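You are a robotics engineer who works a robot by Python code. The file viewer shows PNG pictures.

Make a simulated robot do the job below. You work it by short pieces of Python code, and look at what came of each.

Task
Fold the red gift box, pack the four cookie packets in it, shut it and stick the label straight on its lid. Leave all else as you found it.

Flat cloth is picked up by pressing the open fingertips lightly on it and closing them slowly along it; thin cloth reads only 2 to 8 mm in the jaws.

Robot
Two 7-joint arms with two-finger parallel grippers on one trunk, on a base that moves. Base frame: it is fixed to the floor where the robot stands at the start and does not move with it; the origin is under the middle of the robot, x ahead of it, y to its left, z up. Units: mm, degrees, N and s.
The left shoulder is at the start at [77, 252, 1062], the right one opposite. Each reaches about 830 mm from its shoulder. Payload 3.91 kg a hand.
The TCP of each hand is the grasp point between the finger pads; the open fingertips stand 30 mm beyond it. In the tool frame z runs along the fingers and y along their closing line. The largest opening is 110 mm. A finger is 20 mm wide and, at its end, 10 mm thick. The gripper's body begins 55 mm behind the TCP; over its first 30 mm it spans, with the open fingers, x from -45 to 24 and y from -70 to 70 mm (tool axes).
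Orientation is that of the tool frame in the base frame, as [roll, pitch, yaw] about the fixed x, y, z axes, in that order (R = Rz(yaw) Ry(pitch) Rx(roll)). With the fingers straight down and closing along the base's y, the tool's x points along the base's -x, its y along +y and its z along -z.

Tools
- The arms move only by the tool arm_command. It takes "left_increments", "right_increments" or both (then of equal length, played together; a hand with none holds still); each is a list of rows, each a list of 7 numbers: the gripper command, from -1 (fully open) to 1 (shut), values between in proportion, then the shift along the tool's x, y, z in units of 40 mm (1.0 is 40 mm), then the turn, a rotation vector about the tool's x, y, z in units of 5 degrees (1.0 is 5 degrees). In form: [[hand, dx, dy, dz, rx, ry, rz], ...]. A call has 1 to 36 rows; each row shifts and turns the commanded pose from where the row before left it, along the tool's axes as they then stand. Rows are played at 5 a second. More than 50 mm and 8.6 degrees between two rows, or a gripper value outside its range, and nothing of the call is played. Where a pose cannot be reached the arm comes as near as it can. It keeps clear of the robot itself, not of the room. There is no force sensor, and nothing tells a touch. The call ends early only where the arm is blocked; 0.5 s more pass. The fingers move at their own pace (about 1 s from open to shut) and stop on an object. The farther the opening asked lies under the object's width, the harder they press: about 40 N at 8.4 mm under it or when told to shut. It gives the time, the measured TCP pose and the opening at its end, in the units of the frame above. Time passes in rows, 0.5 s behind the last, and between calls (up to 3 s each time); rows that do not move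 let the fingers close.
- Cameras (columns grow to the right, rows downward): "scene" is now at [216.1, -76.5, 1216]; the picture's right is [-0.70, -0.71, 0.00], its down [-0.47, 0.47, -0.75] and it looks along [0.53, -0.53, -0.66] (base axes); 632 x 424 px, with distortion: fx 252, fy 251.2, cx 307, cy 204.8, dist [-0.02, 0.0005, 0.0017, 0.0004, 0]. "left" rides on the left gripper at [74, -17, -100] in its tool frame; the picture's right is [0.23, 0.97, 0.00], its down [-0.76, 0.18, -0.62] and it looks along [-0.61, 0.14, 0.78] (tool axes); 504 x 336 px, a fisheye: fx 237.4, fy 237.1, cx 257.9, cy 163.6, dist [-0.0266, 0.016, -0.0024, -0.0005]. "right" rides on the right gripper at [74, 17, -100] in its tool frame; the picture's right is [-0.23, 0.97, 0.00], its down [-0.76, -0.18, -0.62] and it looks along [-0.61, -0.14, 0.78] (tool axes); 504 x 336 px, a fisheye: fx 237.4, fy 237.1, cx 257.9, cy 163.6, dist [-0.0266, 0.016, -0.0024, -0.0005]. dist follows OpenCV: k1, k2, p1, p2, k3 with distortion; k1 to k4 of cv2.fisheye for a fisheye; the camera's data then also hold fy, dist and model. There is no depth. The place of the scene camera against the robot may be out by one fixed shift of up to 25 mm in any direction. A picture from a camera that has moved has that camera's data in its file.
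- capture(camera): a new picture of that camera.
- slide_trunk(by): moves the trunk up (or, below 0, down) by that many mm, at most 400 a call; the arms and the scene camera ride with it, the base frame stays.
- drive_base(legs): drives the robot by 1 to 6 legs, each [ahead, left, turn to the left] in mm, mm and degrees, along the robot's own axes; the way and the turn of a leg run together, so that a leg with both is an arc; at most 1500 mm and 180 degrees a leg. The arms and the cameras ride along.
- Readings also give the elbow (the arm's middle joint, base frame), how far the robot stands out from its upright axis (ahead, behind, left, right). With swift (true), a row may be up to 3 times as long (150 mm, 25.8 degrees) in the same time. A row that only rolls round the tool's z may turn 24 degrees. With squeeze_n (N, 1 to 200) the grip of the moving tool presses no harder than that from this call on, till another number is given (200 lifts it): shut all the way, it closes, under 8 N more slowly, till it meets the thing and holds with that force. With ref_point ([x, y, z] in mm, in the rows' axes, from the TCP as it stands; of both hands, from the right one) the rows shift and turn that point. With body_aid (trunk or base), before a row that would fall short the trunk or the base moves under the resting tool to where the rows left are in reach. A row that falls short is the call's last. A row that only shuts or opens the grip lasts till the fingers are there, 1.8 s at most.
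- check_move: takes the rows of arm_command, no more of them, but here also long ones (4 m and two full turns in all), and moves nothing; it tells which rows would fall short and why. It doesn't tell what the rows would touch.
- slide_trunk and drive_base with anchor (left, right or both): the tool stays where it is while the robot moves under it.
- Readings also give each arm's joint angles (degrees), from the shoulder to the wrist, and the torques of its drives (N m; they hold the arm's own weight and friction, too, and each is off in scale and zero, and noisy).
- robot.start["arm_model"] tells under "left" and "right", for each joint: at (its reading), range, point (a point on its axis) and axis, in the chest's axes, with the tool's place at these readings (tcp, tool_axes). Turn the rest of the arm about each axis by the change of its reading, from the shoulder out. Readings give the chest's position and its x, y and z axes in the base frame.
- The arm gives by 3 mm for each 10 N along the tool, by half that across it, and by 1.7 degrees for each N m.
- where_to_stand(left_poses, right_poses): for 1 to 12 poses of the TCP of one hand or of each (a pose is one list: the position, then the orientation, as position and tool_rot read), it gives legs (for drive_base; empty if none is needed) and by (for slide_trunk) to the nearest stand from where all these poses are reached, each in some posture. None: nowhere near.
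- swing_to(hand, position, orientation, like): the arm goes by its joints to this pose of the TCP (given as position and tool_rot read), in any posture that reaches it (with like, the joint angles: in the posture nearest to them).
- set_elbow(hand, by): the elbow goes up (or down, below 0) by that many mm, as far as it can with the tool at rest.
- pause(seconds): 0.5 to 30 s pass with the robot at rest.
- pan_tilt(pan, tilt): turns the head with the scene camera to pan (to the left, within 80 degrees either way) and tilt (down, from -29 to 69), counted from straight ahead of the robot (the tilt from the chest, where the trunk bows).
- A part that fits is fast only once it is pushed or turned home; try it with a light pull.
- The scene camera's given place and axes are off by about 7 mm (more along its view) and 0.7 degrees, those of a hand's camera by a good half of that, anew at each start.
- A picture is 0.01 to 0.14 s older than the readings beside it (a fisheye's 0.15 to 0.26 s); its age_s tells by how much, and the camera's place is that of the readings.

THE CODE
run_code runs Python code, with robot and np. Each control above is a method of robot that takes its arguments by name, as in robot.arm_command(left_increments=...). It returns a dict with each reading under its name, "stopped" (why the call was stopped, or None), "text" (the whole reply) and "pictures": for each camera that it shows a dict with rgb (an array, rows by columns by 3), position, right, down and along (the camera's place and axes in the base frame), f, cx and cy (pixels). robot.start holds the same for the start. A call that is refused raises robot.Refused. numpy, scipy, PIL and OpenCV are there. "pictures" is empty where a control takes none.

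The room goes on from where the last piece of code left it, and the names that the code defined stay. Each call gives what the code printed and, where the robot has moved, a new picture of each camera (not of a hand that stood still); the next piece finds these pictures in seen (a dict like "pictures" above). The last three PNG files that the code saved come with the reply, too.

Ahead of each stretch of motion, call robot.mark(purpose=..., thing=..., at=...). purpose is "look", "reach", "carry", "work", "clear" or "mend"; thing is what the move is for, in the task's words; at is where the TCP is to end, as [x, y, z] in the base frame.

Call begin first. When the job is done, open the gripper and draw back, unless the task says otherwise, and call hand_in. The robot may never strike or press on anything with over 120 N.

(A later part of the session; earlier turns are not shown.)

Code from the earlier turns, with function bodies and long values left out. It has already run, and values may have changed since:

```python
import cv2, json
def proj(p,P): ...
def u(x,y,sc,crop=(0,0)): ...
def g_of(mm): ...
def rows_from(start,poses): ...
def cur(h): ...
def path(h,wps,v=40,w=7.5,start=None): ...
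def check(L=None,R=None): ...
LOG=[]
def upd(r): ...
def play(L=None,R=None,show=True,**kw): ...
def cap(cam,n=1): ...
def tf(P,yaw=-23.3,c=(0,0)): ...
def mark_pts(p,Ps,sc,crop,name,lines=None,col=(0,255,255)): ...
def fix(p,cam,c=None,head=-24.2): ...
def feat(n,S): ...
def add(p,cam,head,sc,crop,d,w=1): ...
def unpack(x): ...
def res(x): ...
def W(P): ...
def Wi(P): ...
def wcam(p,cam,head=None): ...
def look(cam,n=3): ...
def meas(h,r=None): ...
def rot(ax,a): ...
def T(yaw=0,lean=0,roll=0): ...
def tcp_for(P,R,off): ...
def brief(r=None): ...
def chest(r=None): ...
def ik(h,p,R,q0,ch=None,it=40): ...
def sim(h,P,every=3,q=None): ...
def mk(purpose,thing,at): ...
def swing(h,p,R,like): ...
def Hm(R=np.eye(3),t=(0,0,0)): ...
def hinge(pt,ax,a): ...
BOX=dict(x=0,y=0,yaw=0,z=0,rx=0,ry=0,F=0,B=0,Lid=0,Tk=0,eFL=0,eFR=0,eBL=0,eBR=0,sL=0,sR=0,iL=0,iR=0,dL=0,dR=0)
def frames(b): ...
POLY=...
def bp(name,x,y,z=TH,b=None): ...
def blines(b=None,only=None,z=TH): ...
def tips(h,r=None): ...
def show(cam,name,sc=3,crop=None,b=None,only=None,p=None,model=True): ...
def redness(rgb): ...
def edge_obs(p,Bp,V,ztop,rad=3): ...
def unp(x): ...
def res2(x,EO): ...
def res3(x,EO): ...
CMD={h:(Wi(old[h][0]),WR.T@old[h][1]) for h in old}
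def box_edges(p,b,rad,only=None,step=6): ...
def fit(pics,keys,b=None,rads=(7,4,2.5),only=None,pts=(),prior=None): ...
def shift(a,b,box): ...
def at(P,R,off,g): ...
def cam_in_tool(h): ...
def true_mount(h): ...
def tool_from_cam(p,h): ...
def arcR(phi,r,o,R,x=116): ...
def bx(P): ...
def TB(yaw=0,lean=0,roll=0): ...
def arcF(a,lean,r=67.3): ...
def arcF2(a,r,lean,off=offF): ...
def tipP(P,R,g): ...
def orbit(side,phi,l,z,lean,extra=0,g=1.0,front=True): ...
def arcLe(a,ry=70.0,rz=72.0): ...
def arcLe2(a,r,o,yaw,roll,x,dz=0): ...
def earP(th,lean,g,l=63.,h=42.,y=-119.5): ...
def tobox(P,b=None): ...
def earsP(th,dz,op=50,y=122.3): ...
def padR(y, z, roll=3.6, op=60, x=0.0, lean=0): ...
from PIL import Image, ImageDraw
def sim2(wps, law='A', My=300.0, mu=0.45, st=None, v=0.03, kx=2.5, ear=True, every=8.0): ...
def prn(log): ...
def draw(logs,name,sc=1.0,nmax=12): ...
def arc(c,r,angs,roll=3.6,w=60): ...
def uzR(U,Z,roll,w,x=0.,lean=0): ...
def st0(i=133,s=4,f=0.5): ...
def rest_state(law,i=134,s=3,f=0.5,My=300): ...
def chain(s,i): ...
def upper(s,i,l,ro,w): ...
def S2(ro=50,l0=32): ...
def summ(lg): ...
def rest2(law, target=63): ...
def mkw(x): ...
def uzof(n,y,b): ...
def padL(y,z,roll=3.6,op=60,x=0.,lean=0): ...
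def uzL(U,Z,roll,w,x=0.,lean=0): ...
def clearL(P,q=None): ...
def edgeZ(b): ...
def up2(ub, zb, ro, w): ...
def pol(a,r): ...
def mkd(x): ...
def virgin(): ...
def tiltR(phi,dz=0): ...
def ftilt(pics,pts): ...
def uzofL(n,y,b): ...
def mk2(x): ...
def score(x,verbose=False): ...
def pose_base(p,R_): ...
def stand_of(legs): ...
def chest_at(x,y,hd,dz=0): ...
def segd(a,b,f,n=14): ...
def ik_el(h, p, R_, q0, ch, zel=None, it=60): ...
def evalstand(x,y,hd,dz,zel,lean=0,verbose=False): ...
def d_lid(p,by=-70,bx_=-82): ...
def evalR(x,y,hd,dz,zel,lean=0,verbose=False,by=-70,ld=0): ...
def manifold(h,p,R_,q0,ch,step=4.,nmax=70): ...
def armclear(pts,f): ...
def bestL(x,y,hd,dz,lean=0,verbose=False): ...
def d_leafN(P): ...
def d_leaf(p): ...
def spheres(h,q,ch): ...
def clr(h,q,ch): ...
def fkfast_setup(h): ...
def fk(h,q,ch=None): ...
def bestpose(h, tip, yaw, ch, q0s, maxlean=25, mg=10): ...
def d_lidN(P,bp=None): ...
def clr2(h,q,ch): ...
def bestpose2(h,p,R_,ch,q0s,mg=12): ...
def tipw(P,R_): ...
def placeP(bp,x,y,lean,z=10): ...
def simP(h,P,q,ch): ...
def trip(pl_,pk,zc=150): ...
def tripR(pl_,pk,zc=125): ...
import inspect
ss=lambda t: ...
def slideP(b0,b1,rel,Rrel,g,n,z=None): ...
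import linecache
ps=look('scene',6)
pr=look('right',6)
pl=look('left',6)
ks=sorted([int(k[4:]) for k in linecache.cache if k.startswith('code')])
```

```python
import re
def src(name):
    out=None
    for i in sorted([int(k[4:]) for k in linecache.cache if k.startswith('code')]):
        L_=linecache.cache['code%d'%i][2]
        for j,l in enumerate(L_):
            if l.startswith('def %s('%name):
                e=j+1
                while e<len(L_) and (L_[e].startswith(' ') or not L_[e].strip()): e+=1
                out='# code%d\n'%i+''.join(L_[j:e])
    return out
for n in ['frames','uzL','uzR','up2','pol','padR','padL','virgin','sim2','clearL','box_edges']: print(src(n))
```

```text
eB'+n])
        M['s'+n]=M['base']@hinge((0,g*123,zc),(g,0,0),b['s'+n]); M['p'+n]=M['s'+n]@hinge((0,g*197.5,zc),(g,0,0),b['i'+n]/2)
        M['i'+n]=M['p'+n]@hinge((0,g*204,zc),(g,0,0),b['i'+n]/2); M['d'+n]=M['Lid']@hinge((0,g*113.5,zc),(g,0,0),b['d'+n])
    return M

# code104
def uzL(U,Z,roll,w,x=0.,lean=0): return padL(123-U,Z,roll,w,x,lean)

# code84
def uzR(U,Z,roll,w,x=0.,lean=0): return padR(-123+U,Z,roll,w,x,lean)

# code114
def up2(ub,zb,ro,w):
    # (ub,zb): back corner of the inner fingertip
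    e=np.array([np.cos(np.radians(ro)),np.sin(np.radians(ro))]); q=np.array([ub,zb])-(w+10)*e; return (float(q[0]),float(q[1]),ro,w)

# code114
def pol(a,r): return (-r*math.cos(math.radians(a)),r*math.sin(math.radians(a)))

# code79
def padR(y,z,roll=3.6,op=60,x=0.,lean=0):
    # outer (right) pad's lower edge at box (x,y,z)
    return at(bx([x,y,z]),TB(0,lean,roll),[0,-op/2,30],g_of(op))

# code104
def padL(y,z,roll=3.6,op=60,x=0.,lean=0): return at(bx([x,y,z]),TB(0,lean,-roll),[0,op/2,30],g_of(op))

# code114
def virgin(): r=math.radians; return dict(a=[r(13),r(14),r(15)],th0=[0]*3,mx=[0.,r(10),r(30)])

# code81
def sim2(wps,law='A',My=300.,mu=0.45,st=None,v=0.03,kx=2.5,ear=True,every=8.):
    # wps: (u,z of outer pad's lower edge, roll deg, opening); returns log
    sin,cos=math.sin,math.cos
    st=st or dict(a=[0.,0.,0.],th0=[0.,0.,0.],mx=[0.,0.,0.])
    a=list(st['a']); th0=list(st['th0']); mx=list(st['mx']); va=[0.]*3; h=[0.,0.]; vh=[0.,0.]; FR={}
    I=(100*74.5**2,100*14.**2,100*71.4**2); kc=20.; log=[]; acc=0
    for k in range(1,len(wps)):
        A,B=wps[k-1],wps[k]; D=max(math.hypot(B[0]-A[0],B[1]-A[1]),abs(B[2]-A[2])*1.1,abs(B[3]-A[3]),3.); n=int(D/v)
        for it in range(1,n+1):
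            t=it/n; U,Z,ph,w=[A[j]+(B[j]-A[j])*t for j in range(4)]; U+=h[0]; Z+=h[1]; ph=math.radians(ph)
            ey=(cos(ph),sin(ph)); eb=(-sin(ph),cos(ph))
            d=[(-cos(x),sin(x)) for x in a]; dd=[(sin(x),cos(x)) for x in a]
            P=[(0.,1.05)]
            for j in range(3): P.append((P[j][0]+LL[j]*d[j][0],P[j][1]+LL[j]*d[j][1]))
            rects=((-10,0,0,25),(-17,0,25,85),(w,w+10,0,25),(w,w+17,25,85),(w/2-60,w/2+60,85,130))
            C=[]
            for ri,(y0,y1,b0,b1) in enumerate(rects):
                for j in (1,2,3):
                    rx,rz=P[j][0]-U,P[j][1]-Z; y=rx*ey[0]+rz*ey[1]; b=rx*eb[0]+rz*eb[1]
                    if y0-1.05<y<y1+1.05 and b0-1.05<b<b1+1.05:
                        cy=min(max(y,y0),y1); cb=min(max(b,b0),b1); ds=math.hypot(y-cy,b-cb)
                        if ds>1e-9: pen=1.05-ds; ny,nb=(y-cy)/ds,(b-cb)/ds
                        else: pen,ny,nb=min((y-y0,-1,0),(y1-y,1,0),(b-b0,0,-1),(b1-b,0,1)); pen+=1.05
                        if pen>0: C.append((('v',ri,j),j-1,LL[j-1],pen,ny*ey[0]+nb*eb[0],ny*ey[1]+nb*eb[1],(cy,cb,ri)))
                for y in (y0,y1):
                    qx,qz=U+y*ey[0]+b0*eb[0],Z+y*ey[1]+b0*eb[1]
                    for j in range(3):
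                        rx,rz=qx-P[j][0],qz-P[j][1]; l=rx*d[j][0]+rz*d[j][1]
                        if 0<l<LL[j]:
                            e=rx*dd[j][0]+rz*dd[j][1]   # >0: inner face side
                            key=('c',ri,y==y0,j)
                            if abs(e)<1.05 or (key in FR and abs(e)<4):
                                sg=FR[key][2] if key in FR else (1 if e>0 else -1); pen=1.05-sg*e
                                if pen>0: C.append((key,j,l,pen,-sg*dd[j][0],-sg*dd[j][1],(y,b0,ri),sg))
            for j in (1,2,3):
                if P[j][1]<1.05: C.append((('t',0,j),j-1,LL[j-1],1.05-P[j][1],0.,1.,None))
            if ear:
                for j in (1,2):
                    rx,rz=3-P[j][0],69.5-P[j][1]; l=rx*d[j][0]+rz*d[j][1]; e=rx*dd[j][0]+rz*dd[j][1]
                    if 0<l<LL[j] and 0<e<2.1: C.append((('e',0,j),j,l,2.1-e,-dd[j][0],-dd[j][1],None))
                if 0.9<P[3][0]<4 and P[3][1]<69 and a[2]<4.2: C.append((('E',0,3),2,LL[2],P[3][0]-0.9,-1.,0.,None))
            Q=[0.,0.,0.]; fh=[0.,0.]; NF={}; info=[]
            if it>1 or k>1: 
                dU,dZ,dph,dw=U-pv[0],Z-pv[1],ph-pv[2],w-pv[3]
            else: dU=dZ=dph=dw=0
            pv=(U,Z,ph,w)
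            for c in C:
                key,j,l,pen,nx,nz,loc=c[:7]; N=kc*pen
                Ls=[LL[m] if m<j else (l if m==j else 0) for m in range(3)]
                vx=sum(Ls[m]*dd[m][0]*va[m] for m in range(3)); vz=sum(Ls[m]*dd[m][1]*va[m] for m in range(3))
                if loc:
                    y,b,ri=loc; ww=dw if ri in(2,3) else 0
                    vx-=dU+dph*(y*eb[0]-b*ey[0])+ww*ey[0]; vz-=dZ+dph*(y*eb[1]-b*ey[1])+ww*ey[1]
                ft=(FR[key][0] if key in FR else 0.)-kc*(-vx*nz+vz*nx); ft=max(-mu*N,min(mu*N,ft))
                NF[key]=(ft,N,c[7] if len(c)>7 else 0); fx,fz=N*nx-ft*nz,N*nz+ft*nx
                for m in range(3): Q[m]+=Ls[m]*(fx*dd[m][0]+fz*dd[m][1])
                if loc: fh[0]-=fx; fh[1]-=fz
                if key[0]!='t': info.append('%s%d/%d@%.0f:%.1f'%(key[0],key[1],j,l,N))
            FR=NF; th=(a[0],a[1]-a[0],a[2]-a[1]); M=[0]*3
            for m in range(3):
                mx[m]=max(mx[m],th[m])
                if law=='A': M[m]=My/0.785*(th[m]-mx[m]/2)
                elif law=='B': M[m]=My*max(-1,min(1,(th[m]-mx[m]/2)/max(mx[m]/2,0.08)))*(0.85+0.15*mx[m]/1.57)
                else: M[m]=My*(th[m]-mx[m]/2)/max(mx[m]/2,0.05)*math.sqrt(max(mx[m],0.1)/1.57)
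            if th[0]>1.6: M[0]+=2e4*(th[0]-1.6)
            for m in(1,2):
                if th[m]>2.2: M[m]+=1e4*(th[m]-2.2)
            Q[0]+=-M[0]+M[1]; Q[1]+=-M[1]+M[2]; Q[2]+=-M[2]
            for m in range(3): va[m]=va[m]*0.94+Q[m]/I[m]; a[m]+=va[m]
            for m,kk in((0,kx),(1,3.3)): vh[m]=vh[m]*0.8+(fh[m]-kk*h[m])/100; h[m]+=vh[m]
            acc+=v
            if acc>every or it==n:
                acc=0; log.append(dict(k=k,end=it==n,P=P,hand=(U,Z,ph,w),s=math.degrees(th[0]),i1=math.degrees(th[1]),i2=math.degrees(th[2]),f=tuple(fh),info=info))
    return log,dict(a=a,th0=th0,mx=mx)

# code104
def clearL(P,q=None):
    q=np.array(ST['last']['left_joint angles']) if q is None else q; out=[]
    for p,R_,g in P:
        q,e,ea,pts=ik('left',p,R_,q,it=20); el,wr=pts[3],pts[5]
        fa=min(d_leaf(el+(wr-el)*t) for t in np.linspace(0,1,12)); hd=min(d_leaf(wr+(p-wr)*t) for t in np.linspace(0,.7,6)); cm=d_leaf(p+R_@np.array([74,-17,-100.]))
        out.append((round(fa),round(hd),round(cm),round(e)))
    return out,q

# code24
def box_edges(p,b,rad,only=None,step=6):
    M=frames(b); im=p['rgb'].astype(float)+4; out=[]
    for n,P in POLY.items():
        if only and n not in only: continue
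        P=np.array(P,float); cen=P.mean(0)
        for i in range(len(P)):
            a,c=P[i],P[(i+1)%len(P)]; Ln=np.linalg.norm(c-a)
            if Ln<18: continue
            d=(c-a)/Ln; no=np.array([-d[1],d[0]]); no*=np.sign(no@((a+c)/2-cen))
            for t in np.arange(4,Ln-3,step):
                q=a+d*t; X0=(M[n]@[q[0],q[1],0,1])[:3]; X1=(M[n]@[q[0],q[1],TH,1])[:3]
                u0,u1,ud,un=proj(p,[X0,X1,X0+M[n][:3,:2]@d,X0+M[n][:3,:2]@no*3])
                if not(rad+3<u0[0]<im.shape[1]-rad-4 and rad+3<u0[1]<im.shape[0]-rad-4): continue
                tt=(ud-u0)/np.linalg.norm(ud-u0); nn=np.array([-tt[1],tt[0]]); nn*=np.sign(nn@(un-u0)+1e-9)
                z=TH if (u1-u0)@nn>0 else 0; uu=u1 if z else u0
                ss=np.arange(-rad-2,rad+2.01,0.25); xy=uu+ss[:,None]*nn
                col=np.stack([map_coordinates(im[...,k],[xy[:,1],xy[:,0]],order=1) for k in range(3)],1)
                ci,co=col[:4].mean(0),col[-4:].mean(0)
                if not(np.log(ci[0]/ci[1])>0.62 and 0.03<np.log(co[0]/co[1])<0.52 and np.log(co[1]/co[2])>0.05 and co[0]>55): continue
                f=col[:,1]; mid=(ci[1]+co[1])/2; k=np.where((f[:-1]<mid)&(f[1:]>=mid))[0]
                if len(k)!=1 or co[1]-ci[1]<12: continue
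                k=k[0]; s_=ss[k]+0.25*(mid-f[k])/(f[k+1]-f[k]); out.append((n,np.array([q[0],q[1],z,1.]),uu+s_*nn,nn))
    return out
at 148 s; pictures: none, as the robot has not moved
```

```python
print(src('frames')[:200]); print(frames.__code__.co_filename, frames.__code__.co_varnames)
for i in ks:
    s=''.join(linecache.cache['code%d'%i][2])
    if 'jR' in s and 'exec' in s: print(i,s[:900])
b=dict(BOX,x=132,y=88,yaw=-25,F=84,B=82,Lid=2,sL=60,iL=125,sR=88,iR=160)
show('scene','a.png',sc=4,crop=(160,0,400,245),p=ps,b=b)
show('right','b.png',sc=3,p=pr,b=b)
show('left','c.png',sc=6,crop=(0,120,160,320),p=pl,b=b)
```

```text
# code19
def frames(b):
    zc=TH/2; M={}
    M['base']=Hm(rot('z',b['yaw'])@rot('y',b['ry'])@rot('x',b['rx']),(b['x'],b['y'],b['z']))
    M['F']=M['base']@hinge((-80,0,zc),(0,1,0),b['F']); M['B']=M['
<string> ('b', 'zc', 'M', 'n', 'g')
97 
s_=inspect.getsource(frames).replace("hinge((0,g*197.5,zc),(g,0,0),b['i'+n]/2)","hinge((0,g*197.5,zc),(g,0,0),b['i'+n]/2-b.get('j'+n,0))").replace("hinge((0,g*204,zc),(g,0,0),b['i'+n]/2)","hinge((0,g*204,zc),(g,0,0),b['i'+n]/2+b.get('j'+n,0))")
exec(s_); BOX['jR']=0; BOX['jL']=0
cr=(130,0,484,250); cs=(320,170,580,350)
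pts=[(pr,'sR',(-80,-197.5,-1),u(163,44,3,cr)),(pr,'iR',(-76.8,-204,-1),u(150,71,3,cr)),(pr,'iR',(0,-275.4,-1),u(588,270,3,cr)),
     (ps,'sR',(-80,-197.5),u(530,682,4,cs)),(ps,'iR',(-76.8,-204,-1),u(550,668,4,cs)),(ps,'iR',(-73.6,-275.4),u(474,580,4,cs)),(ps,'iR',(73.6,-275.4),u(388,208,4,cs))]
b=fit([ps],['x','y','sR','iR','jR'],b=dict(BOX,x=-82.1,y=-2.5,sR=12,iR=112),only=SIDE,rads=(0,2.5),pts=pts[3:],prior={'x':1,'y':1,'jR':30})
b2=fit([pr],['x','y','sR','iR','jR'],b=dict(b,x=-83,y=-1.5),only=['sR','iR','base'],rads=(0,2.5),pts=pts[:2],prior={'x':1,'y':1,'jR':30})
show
at 148 s; pictures: a.png, b.png, c.png
```

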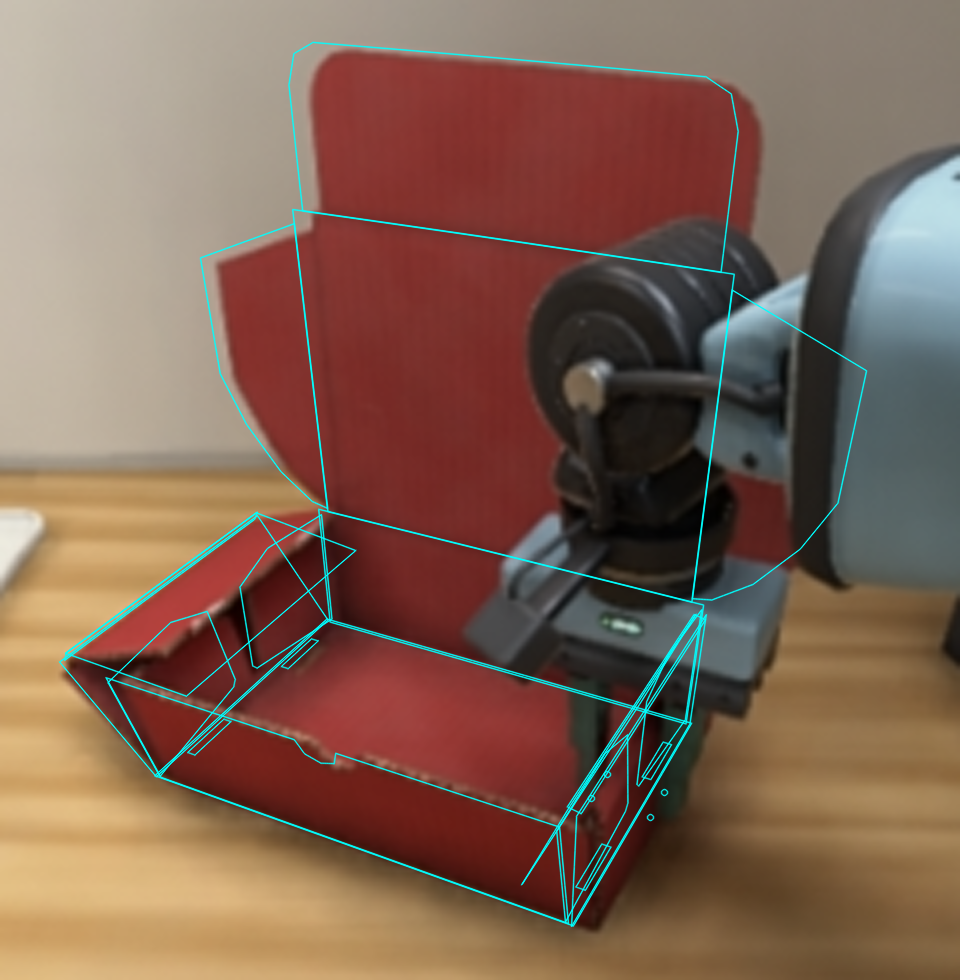

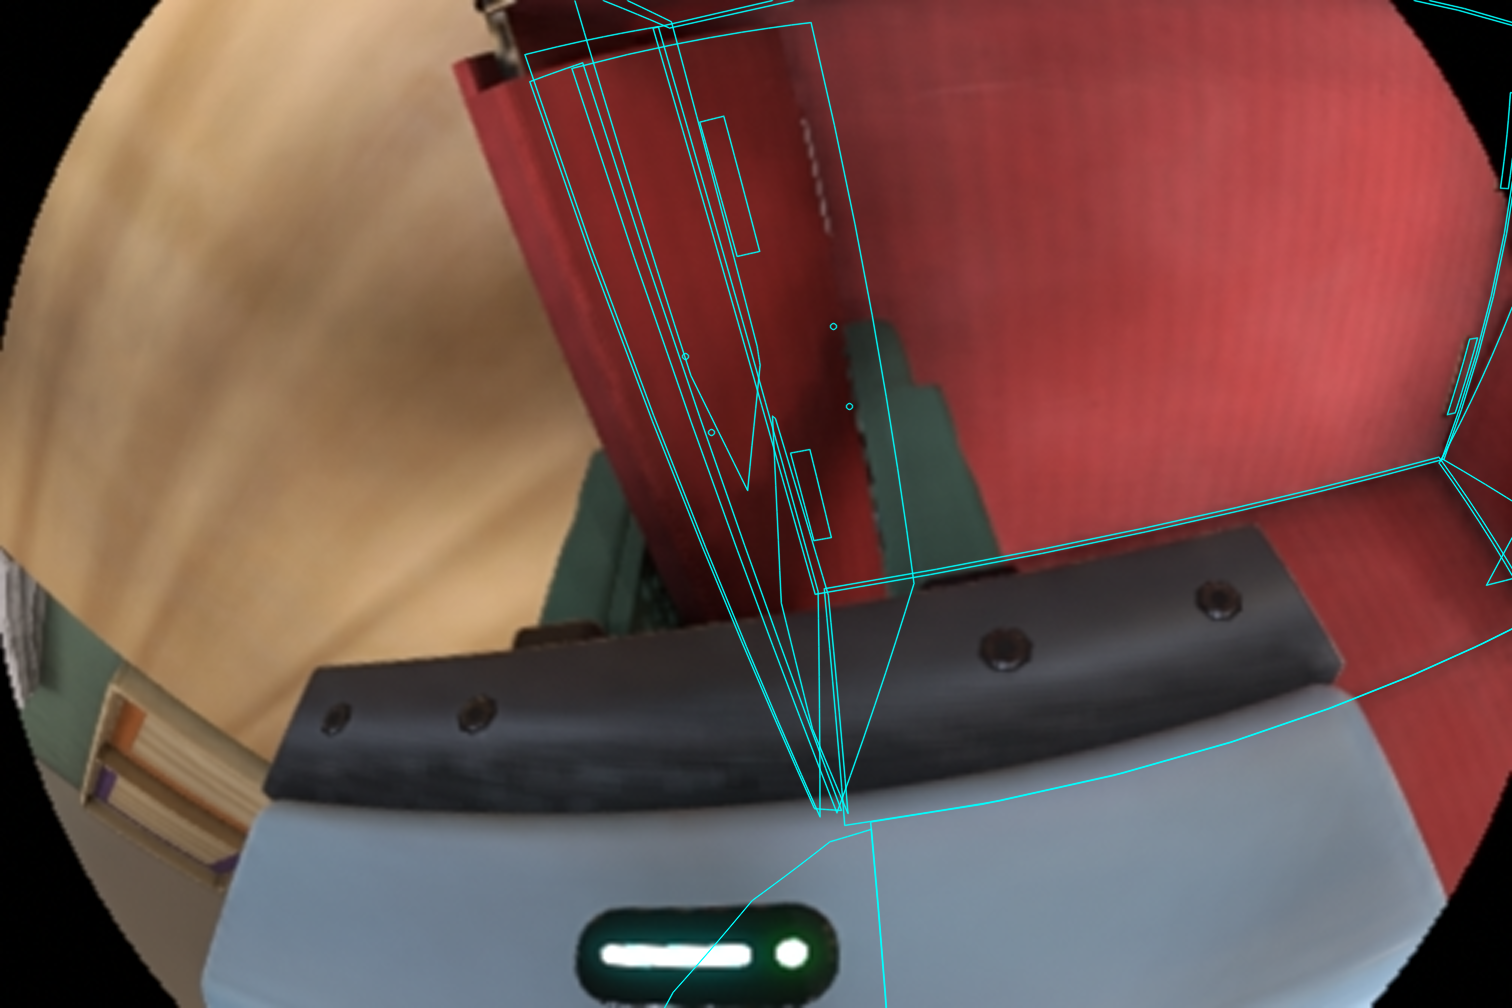

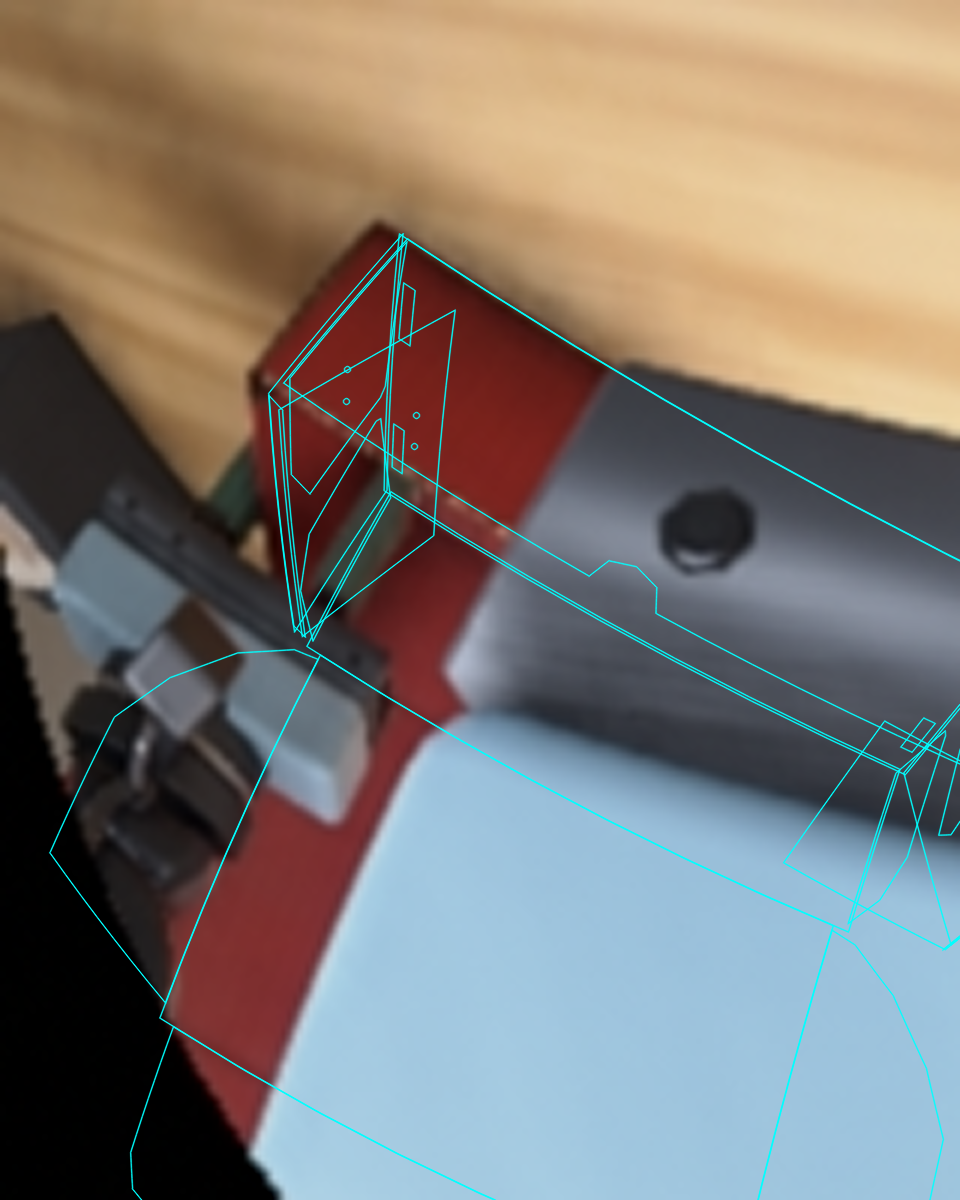

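```python
c5=(160,90,380,245); c4=(160,0,400,245); cf=(0,0,504,336); cl=(0,120,160,320)
pts=[(ps,'base',(-80,-123,0),u(747,712,5,c5)),(ps,'base',(-81,123,0),u(205,519,5,c5)),(ps,'F',(-152.6,120),u(153,401,5,c5)),(ps,'F',(-152.6,-120),u(735,585,5,c5)),
 (ps,'sL',(-80,197.5),u(82,389,5,c5)),(ps,'iL',(-73.6,275.4),u(207,367,5,c5)),(ps,'iL',(73.6,275.4),u(415,188,5,c5)),(ps,'iL',(76.8,204),u(318,198,5,c5)),
 (ps,'Lid',(310,113.5),u(313,231,4,c4)),(ps,'dL',(281,177),u(217,264,4,c4)),(ps,'base',(79,118,2),u(428,330,5,c5)),
 (pr,'sR',(-80,-197.5,-1),u(454,66,3,cf)),(pr,'iR',(-73.6,-275.4,0),u(779,24,3,cf)),(pr,'base',(79,118,2),u(1436,462,3,cf)),(pr,'iR',(-76.8,-204,-1),u(516,80,3,cf)),
 (pl,'base',(-81,-123,0),u(378,220,6,cl)),(pl,'F',(-152.6,-120),u(262,378,6,cl))]
b=fit([ps,pr,pl],['x','y','yaw','F','B','Lid','sL','iL','sR','iR'],b=dict(BOX,x=130,y=82,yaw=-23,F=84,B=80,Lid=2,sL=60,iL=105,sR=88,iR=160),rads=(0,0),pts=pts)
M=frames(b)
for p,n,q,uv in pts: print(n,q,np.round(proj(p,(M[n]@np.array([q[0],q[1],q[2] if len(q)>2 else 1,1.]))[:3])[0]-uv,1))
show('scene','a.png',sc=4,crop=c4,p=ps,b=b)
show('right','b.png',sc=3,p=pr,b=b)
```

```text
{'x': (127.7, 0.3), 'y': (80.9, 0.4), 'yaw': (-24.9, 0.2), 'F': (87.7, 0.5), 'B': (67.2, 3.0), 'Lid': (22.6, 4.1), 'sL': (53.3, 1.0), 'iL': (109.0, 1.0), 'sR': (88.4, 0.5), 'iR': (159.3, 0.4)} [0, 0, 0] rms 3.05
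base (-80, -123, 0) [-2.2  1.4]
base (-81, 123, 0) [0.3 2.4]
F (-152.6, 120) [ 0.1 -0.6]
F (-152.6, -120) [-1.8 -0.1]
sL (-80, 197.5) [-1.   0.1]
iL (-73.6, 275.4) [-0.4 -0. ]
iL (73.6, 275.4) [ 2.5 -0. ]
iL (76.8, 204) [ 0.1 -0.2]
Lid (310, 113.5) [-0.7 -2.9]
dL (281, 177) [0.9 0.4]
base (79, 118, 2) [-0.1  0.3]
sR (-80, -197.5, -1) [-7.1  6.6]
iR (-73.6, -275.4, 0) [0.1 0.1]
base (79, 118, 2) [-3.8 -0.7]
iR (-76.8, -204, -1) [ 1.1 -0.2]
base (-81, -123, 0) [ 0.9 -1.2]
F (-152.6, -120) [-0.  -0.6]
at 148 s; pictures: a.png, b.png
```

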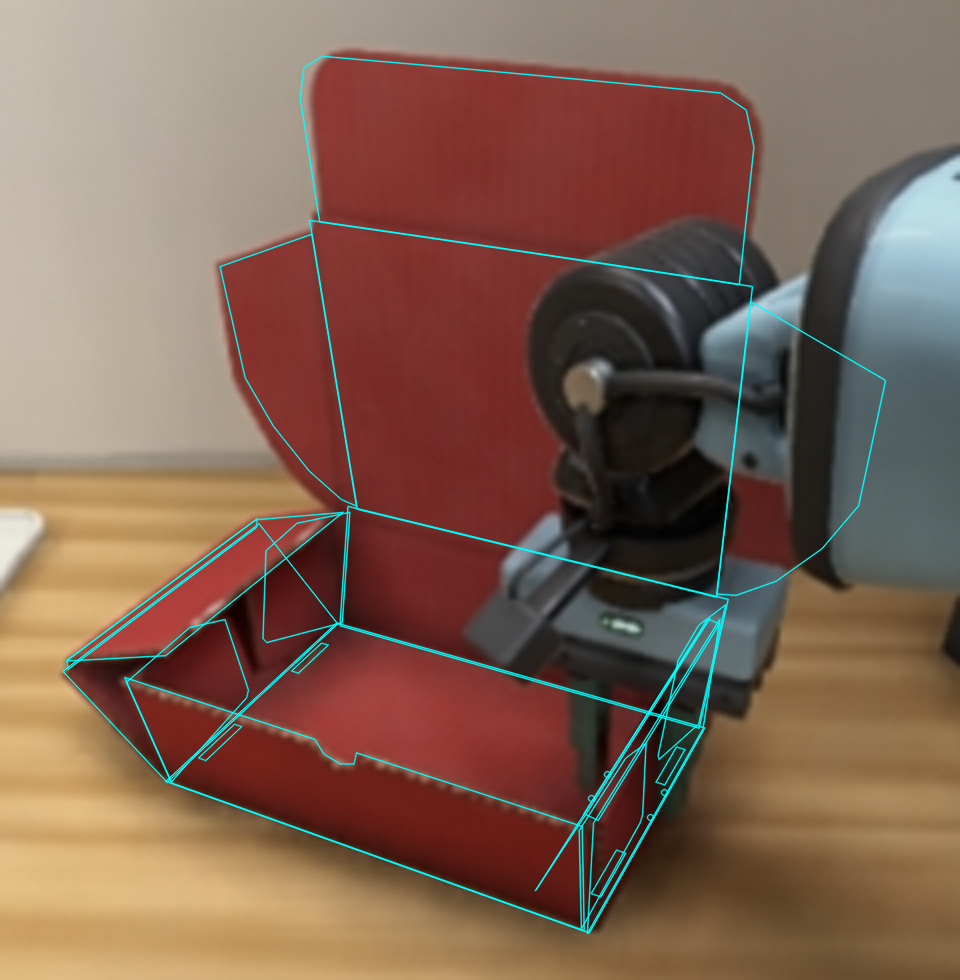

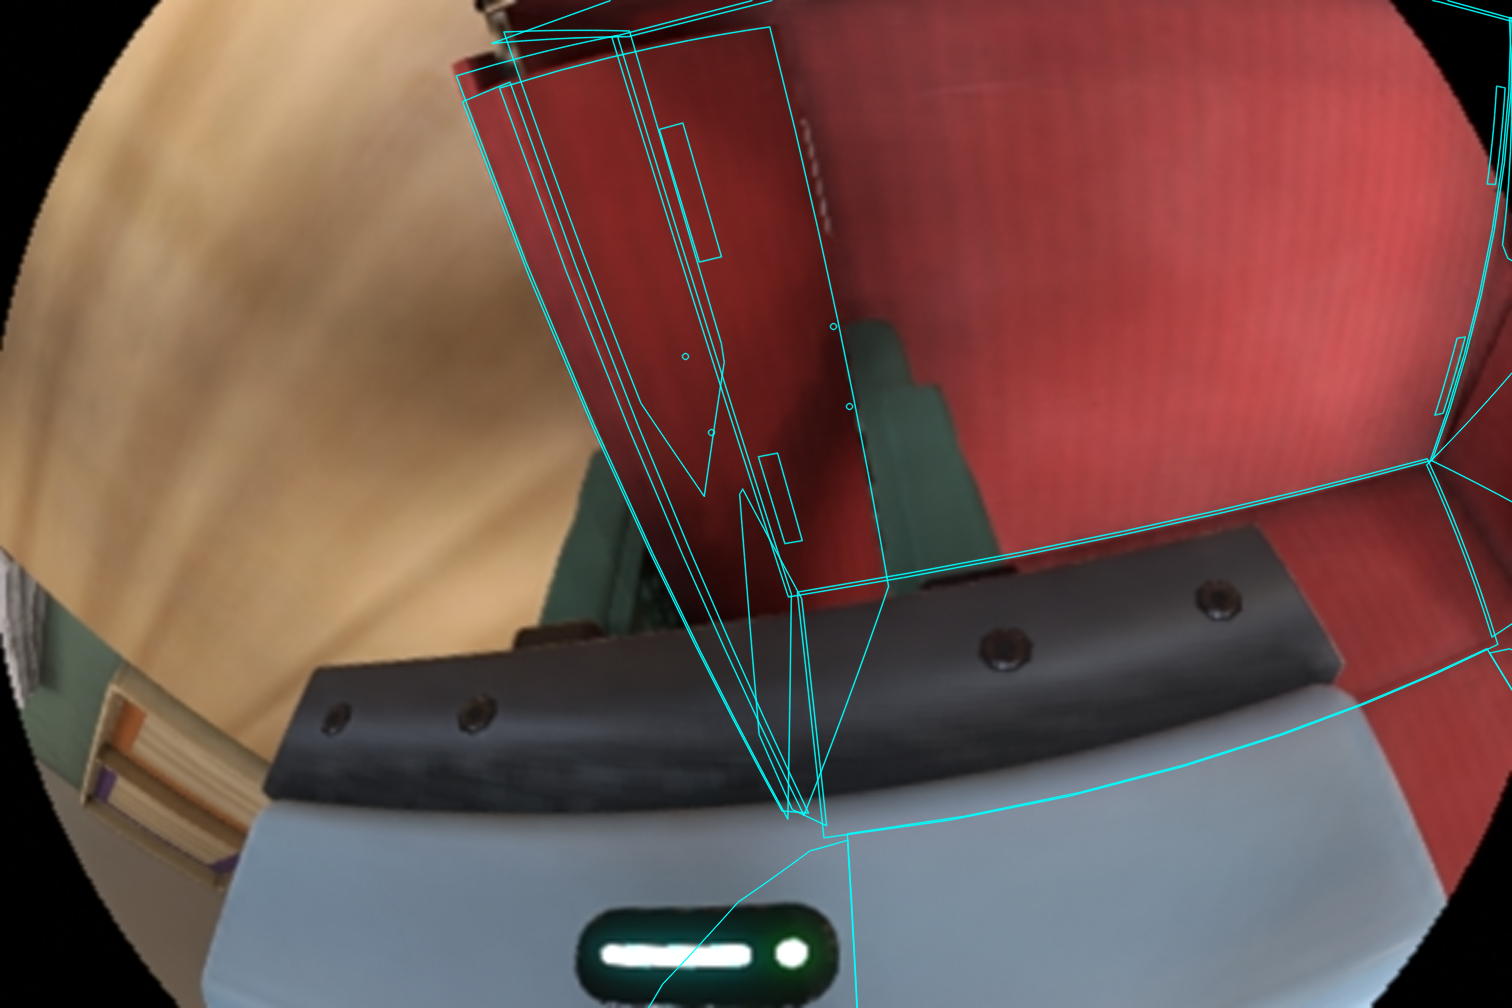

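```python
def tile(ps_,sc=1.0,cols=3):
    ims=[cv2.resize(p['rgb'],(int(504*sc),int(336*sc))) for p in ps_]
    while len(ims)%cols: ims.append(np.zeros_like(ims[0]))
    return np.vstack([np.hstack(ims[i:i+cols]) for i in range(0,len(ims),cols)])
names=['S1','As','P1r','P1l','P1s','p0','psn','pl0','pS1']
Image.fromarray(tile([globals()[n] for n in names])).save('a.png')
def deep(v,path_,d=0):
    if isinstance(v,dict):
        if 'rgb' in v: yield path_
        elif d<3:
            for k,x in v.items(): yield from deep(x,path_+'[%r]'%k,d+1)
    elif isinstance(v,(list,tuple)) and d<3 and len(v)<100:
        for k,x in enumerate(v): yield from deep(x,path_+'[%d]'%k,d+1)
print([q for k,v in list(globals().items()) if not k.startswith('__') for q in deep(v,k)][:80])
import os,glob; print(os.getcwd(),sorted(glob.glob('*'))[:80])
```

```text
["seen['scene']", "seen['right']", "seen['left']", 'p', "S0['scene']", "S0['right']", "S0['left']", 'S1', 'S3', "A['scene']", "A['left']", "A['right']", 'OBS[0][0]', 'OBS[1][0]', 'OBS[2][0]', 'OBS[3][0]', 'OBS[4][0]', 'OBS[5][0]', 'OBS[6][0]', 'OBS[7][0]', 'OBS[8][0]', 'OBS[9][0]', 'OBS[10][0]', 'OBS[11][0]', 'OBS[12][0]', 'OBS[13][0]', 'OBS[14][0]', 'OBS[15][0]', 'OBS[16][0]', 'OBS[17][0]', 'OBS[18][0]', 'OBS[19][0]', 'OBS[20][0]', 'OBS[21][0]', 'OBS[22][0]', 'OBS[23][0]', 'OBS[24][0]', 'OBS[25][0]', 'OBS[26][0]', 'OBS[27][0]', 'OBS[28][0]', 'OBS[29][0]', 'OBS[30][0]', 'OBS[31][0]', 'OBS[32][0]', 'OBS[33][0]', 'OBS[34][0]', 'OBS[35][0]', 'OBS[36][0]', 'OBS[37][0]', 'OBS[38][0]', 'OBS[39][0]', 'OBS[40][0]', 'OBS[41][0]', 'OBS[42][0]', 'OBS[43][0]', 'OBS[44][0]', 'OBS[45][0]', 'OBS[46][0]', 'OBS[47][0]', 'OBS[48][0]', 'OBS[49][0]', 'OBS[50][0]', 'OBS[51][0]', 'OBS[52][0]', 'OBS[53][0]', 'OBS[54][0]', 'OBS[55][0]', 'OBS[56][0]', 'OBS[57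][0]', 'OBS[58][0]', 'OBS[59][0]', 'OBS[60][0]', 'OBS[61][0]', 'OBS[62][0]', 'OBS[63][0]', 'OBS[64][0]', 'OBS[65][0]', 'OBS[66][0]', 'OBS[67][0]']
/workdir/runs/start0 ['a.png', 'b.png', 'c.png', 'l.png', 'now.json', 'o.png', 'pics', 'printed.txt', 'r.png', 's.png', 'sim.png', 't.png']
at 148 s; pictures: a.png
```

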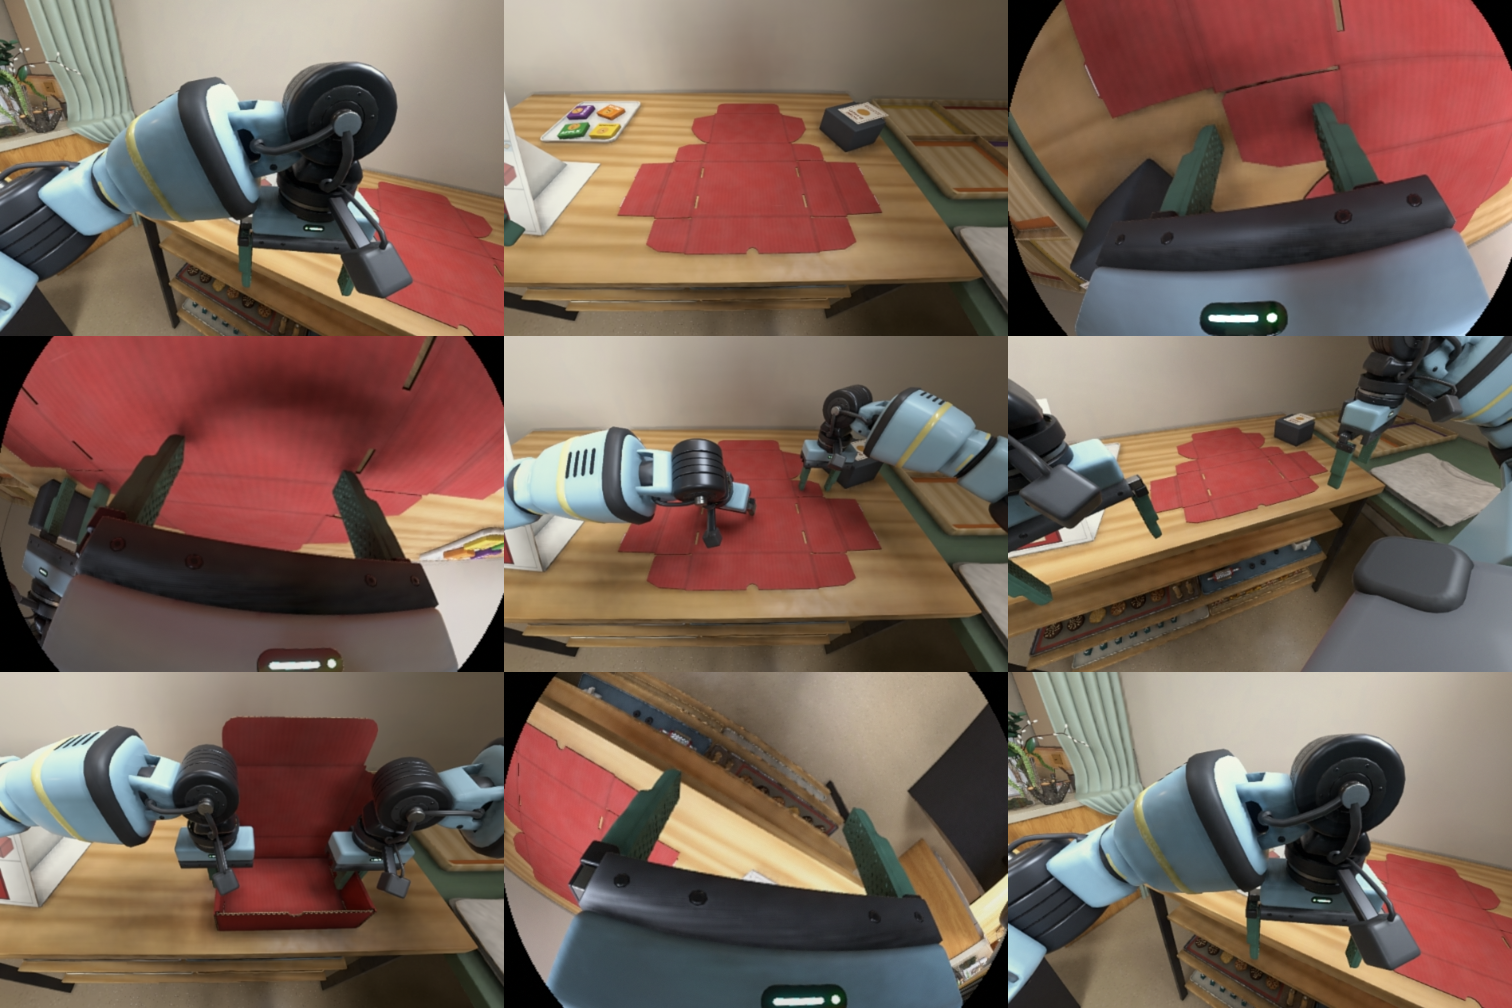

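```python
fs=sorted(glob.glob('pics/*.png'),key=os.path.getmtime); print(len(fs)); print(fs[-110:])
```

```text
854
['pics/080_left.png', 'pics/170_left.png', 'pics/618_right.png', 'pics/520_left.png', 'pics/365_right.png', 'pics/124_left.png', 'pics/310_left.png', 'pics/397_scene.png', 'pics/106_right.png', 'pics/110_right.png', 'pics/416_right.png', 'pics/651_left.png', 'pics/323_right.png', 'pics/189_left.png', 'pics/627_scene.png', 'pics/424_left.png', 'pics/022_left.png', 'pics/140_right.png', 'pics/592_left.png', 'pics/610_left.png', 'pics/146_right.png', 'pics/268_scene.png', 'pics/768_left.png', 'pics/664_scene.png', 'pics/314_scene.png', 'pics/235_right.png', 'pics/264_right.png', 'pics/431_right.png', 'pics/528_left.png', 'pics/515_scene.png', 'pics/616_right.png', 'pics/005_left.png', 'pics/466_left.png', 'pics/308_left.png', 'pics/203_scene.png', 'pics/168_scene.png', 'pics/615_scene.png', 'pics/771_right.png', 'pics/712_right.png', 'pics/087_scene.png', 'pics/127_right.png', 'pics/498_left.png', 'pics/623_left.png', 'pics/724_scene.png', 'pics/343_scene.png', 'pics/115_left.png', 'pics/193_right.png', 'pics/293_left.png', 'pics/629_left.png', 'pics/800_right.png', 'pics/686_scene.png', 'pics/545_left.png', 'pics/602_right.png', 'pics/456_left.png', 'pics/178_right.png', 'pics/720_left.png', 'pics/350_right.png', 'pics/202_scene.png', 'pics/203_right.png', 'pics/705_left.png', 'pics/762_right.png', 'pics/120_right.png', 'pics/617_right.png', 'pics/784_right.png', 'pics/783_right.png', 'pics/490_scene.png', 'pics/133_left.png', 'pics/571_right.png', 'pics/208_left.png', 'pics/711_scene.png', 'pics/690_left.png', 'pics/156_left.png', 'pics/003_left.png', 'pics/245_left.png', 'pics/678_right.png', 'pics/782_right.png', 'pics/532_scene.png', 'pics/474_right.png',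 'pics/072_right.png', 'pics/396_scene.png', 'pics/264_scene.png', 'pics/360_scene.png', 'pics/458_scene.png', 'pics/187_right.png', 'pics/477_scene.png', 'pics/569_scene.png', 'pics/463_right.png', 'pics/397_left.png', 'pics/125_left.png', 'pics/246_left.png', 'pics/758_scene.png', 'pics/296_right.png', 'pics/060_left.png', 'pics/134_right.png', 'pics/203_left.png', 'pics/435_scene.png', 'pics/194_right.png', 'pics/482_right.png', 'pics/043_scene.png', 'pics/658_right.png', 'pics/755_left.png', 'pics/126_right.png', 'pics/502_scene.png', 'pics/019_scene.png', 'pics/488_right.png', 'pics/045_right.png', 'pics/069_right.png', 'pics/061_left.png', 'pics/604_right.png', 'pics/636_scene.png']
at 148 s; pictures: none, as the robot has not moved
```

```python
fs=sorted(glob.glob('pics/*.png')); 
print(' '.join(f[5:-4] for f in fs[-230:]))
```

```text
582_left 582_right 582_scene 584_left 585_left 586_left 587_left 587_right 587_scene 589_scene 590_scene 591_scene 592_left 593_left 594_left 595_left 595_right 595_scene 596_left 597_left 598_left 599_left 600_left 601_left 602_right 603_right 604_right 605_right 606_right 607_right 608_left 609_left 610_left 611_left 612_scene 613_scene 614_scene 615_scene 616_right 617_right 618_right 619_right 621_left 622_left 623_left 624_left 625_scene 626_scene 627_scene 628_scene 629_left 629_right 629_scene 632_left 633_left 634_left 635_left 636_scene 637_scene 638_scene 639_scene 640_left 640_right 640_scene 641_scene 642_scene 643_scene 644_scene 645_scene 646_scene 647_scene 648_scene 650_left 651_left 652_left 653_left 654_scene 655_scene 656_scene 657_scene 658_left 658_right 658_scene 660_left 661_left 662_left 663_left 664_scene 665_scene 666_scene 667_scene 668_left 668_right 668_scene 670_left 671_left 672_left 673_left 674_scene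 675_scene 676_scene 677_scene 678_left 678_right 678_scene 680_left 681_left 682_left 683_left 684_scene 685_scene 686_scene 687_scene 688_left 688_right 688_scene 690_left 691_left 692_left 693_left 694_scene 695_scene 696_scene 697_scene 698_right 699_right 700_right 701_right 702_left 702_right 702_scene 704_left 705_left 706_left 707_left 708_scene 709_scene 710_scene 711_scene 712_right 713_right 714_right 715_right 716_left 716_right 716_scene 718_left 719_left 720_left 721_left 722_scene 723_scene 724_scene 725_scene 726_right 727_right 728_right 729_right 730_left 730_right 730_scene 735_left 735_right 735_scene 748_left 748_right 748_scene 749_scene 750_scene 751_scene 752_scene 754_left 755_left 756_left 757_left 758_scene 759_scene 760_scene 761_scene 762_left 762_right 762_scene 763_scene 764_scene 765_scene 766_left 767_left 768_left 769_right 770_right 771_right 773_left 773_right 773_scene 775_left 775_right 775_scene 778_scene 779_scene 780_scene 781_right 782_right 783_right 784_left 784_right 784_scene 786_right 787_right 788_right 789_left 789_right 789_scene 790_scene 791_scene 792_scene 793_scene 794_scene 795_scene 796_right 797_right 798_right 799_right 800_right 801_right 802_left 803_left 804_left 805_left 806_left 807_left
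at 148 s; pictures: none, as the robot has not moved
```

```python
def ld(ids,cam): return np.clip(np.mean([np.array(Image.open('pics/%03d_%s.png'%(i,cam)).convert('RGB')).astype(float) for i in ids],0),0,255)
def gam(a,g=0.7): return (255*(a/255)**g).astype(np.uint8)
def sheet(ims,crop,sc,cols,name,g=0.7):
    o=[cv2.resize(gam(a[crop[1]:crop[3],crop[0]:crop[2]],g),None,fx=sc,fy=sc,interpolation=cv2.INTER_CUBIC) for a in ims]
    while len(o)%cols: o.append(np.zeros_like(o[0]))
    Image.fromarray(np.vstack([np.hstack(o[i:i+cols]) for i in range(0,len(o),cols)])).save(name)
seqR=[ld([698,699,700,701,702],'right'),ld([712,713,714,715,716],'right'),ld([726,727,728,729,730],'right'),ld([762,769,770,771],'right'),ld([781,782,783,784],'right'),ld(range(796,802),'right')]
sheet(seqR,(460,10,504,190),5.5,6,'a.png')
sheet([seqR[0],seqR[3],seqR[4],seqR[5]],(180,0,300,130),5,4,'b.png',0.55) if False else sheet([seqR[0],seqR[3],seqR[4]],(185,0,290,130),5,3,'b.png',0.55)
seqL=[ld(range(690,694),'left'),ld(range(704,708),'left'),ld(range(718,722),'left'),ld([754,755,756,757,766,767,768],'left')]
sheet(seqL,(215,0,345,200),3,4,'c.png',0.6)
```

```text
at 148 s; pictures: a.png, b.png, c.png
```

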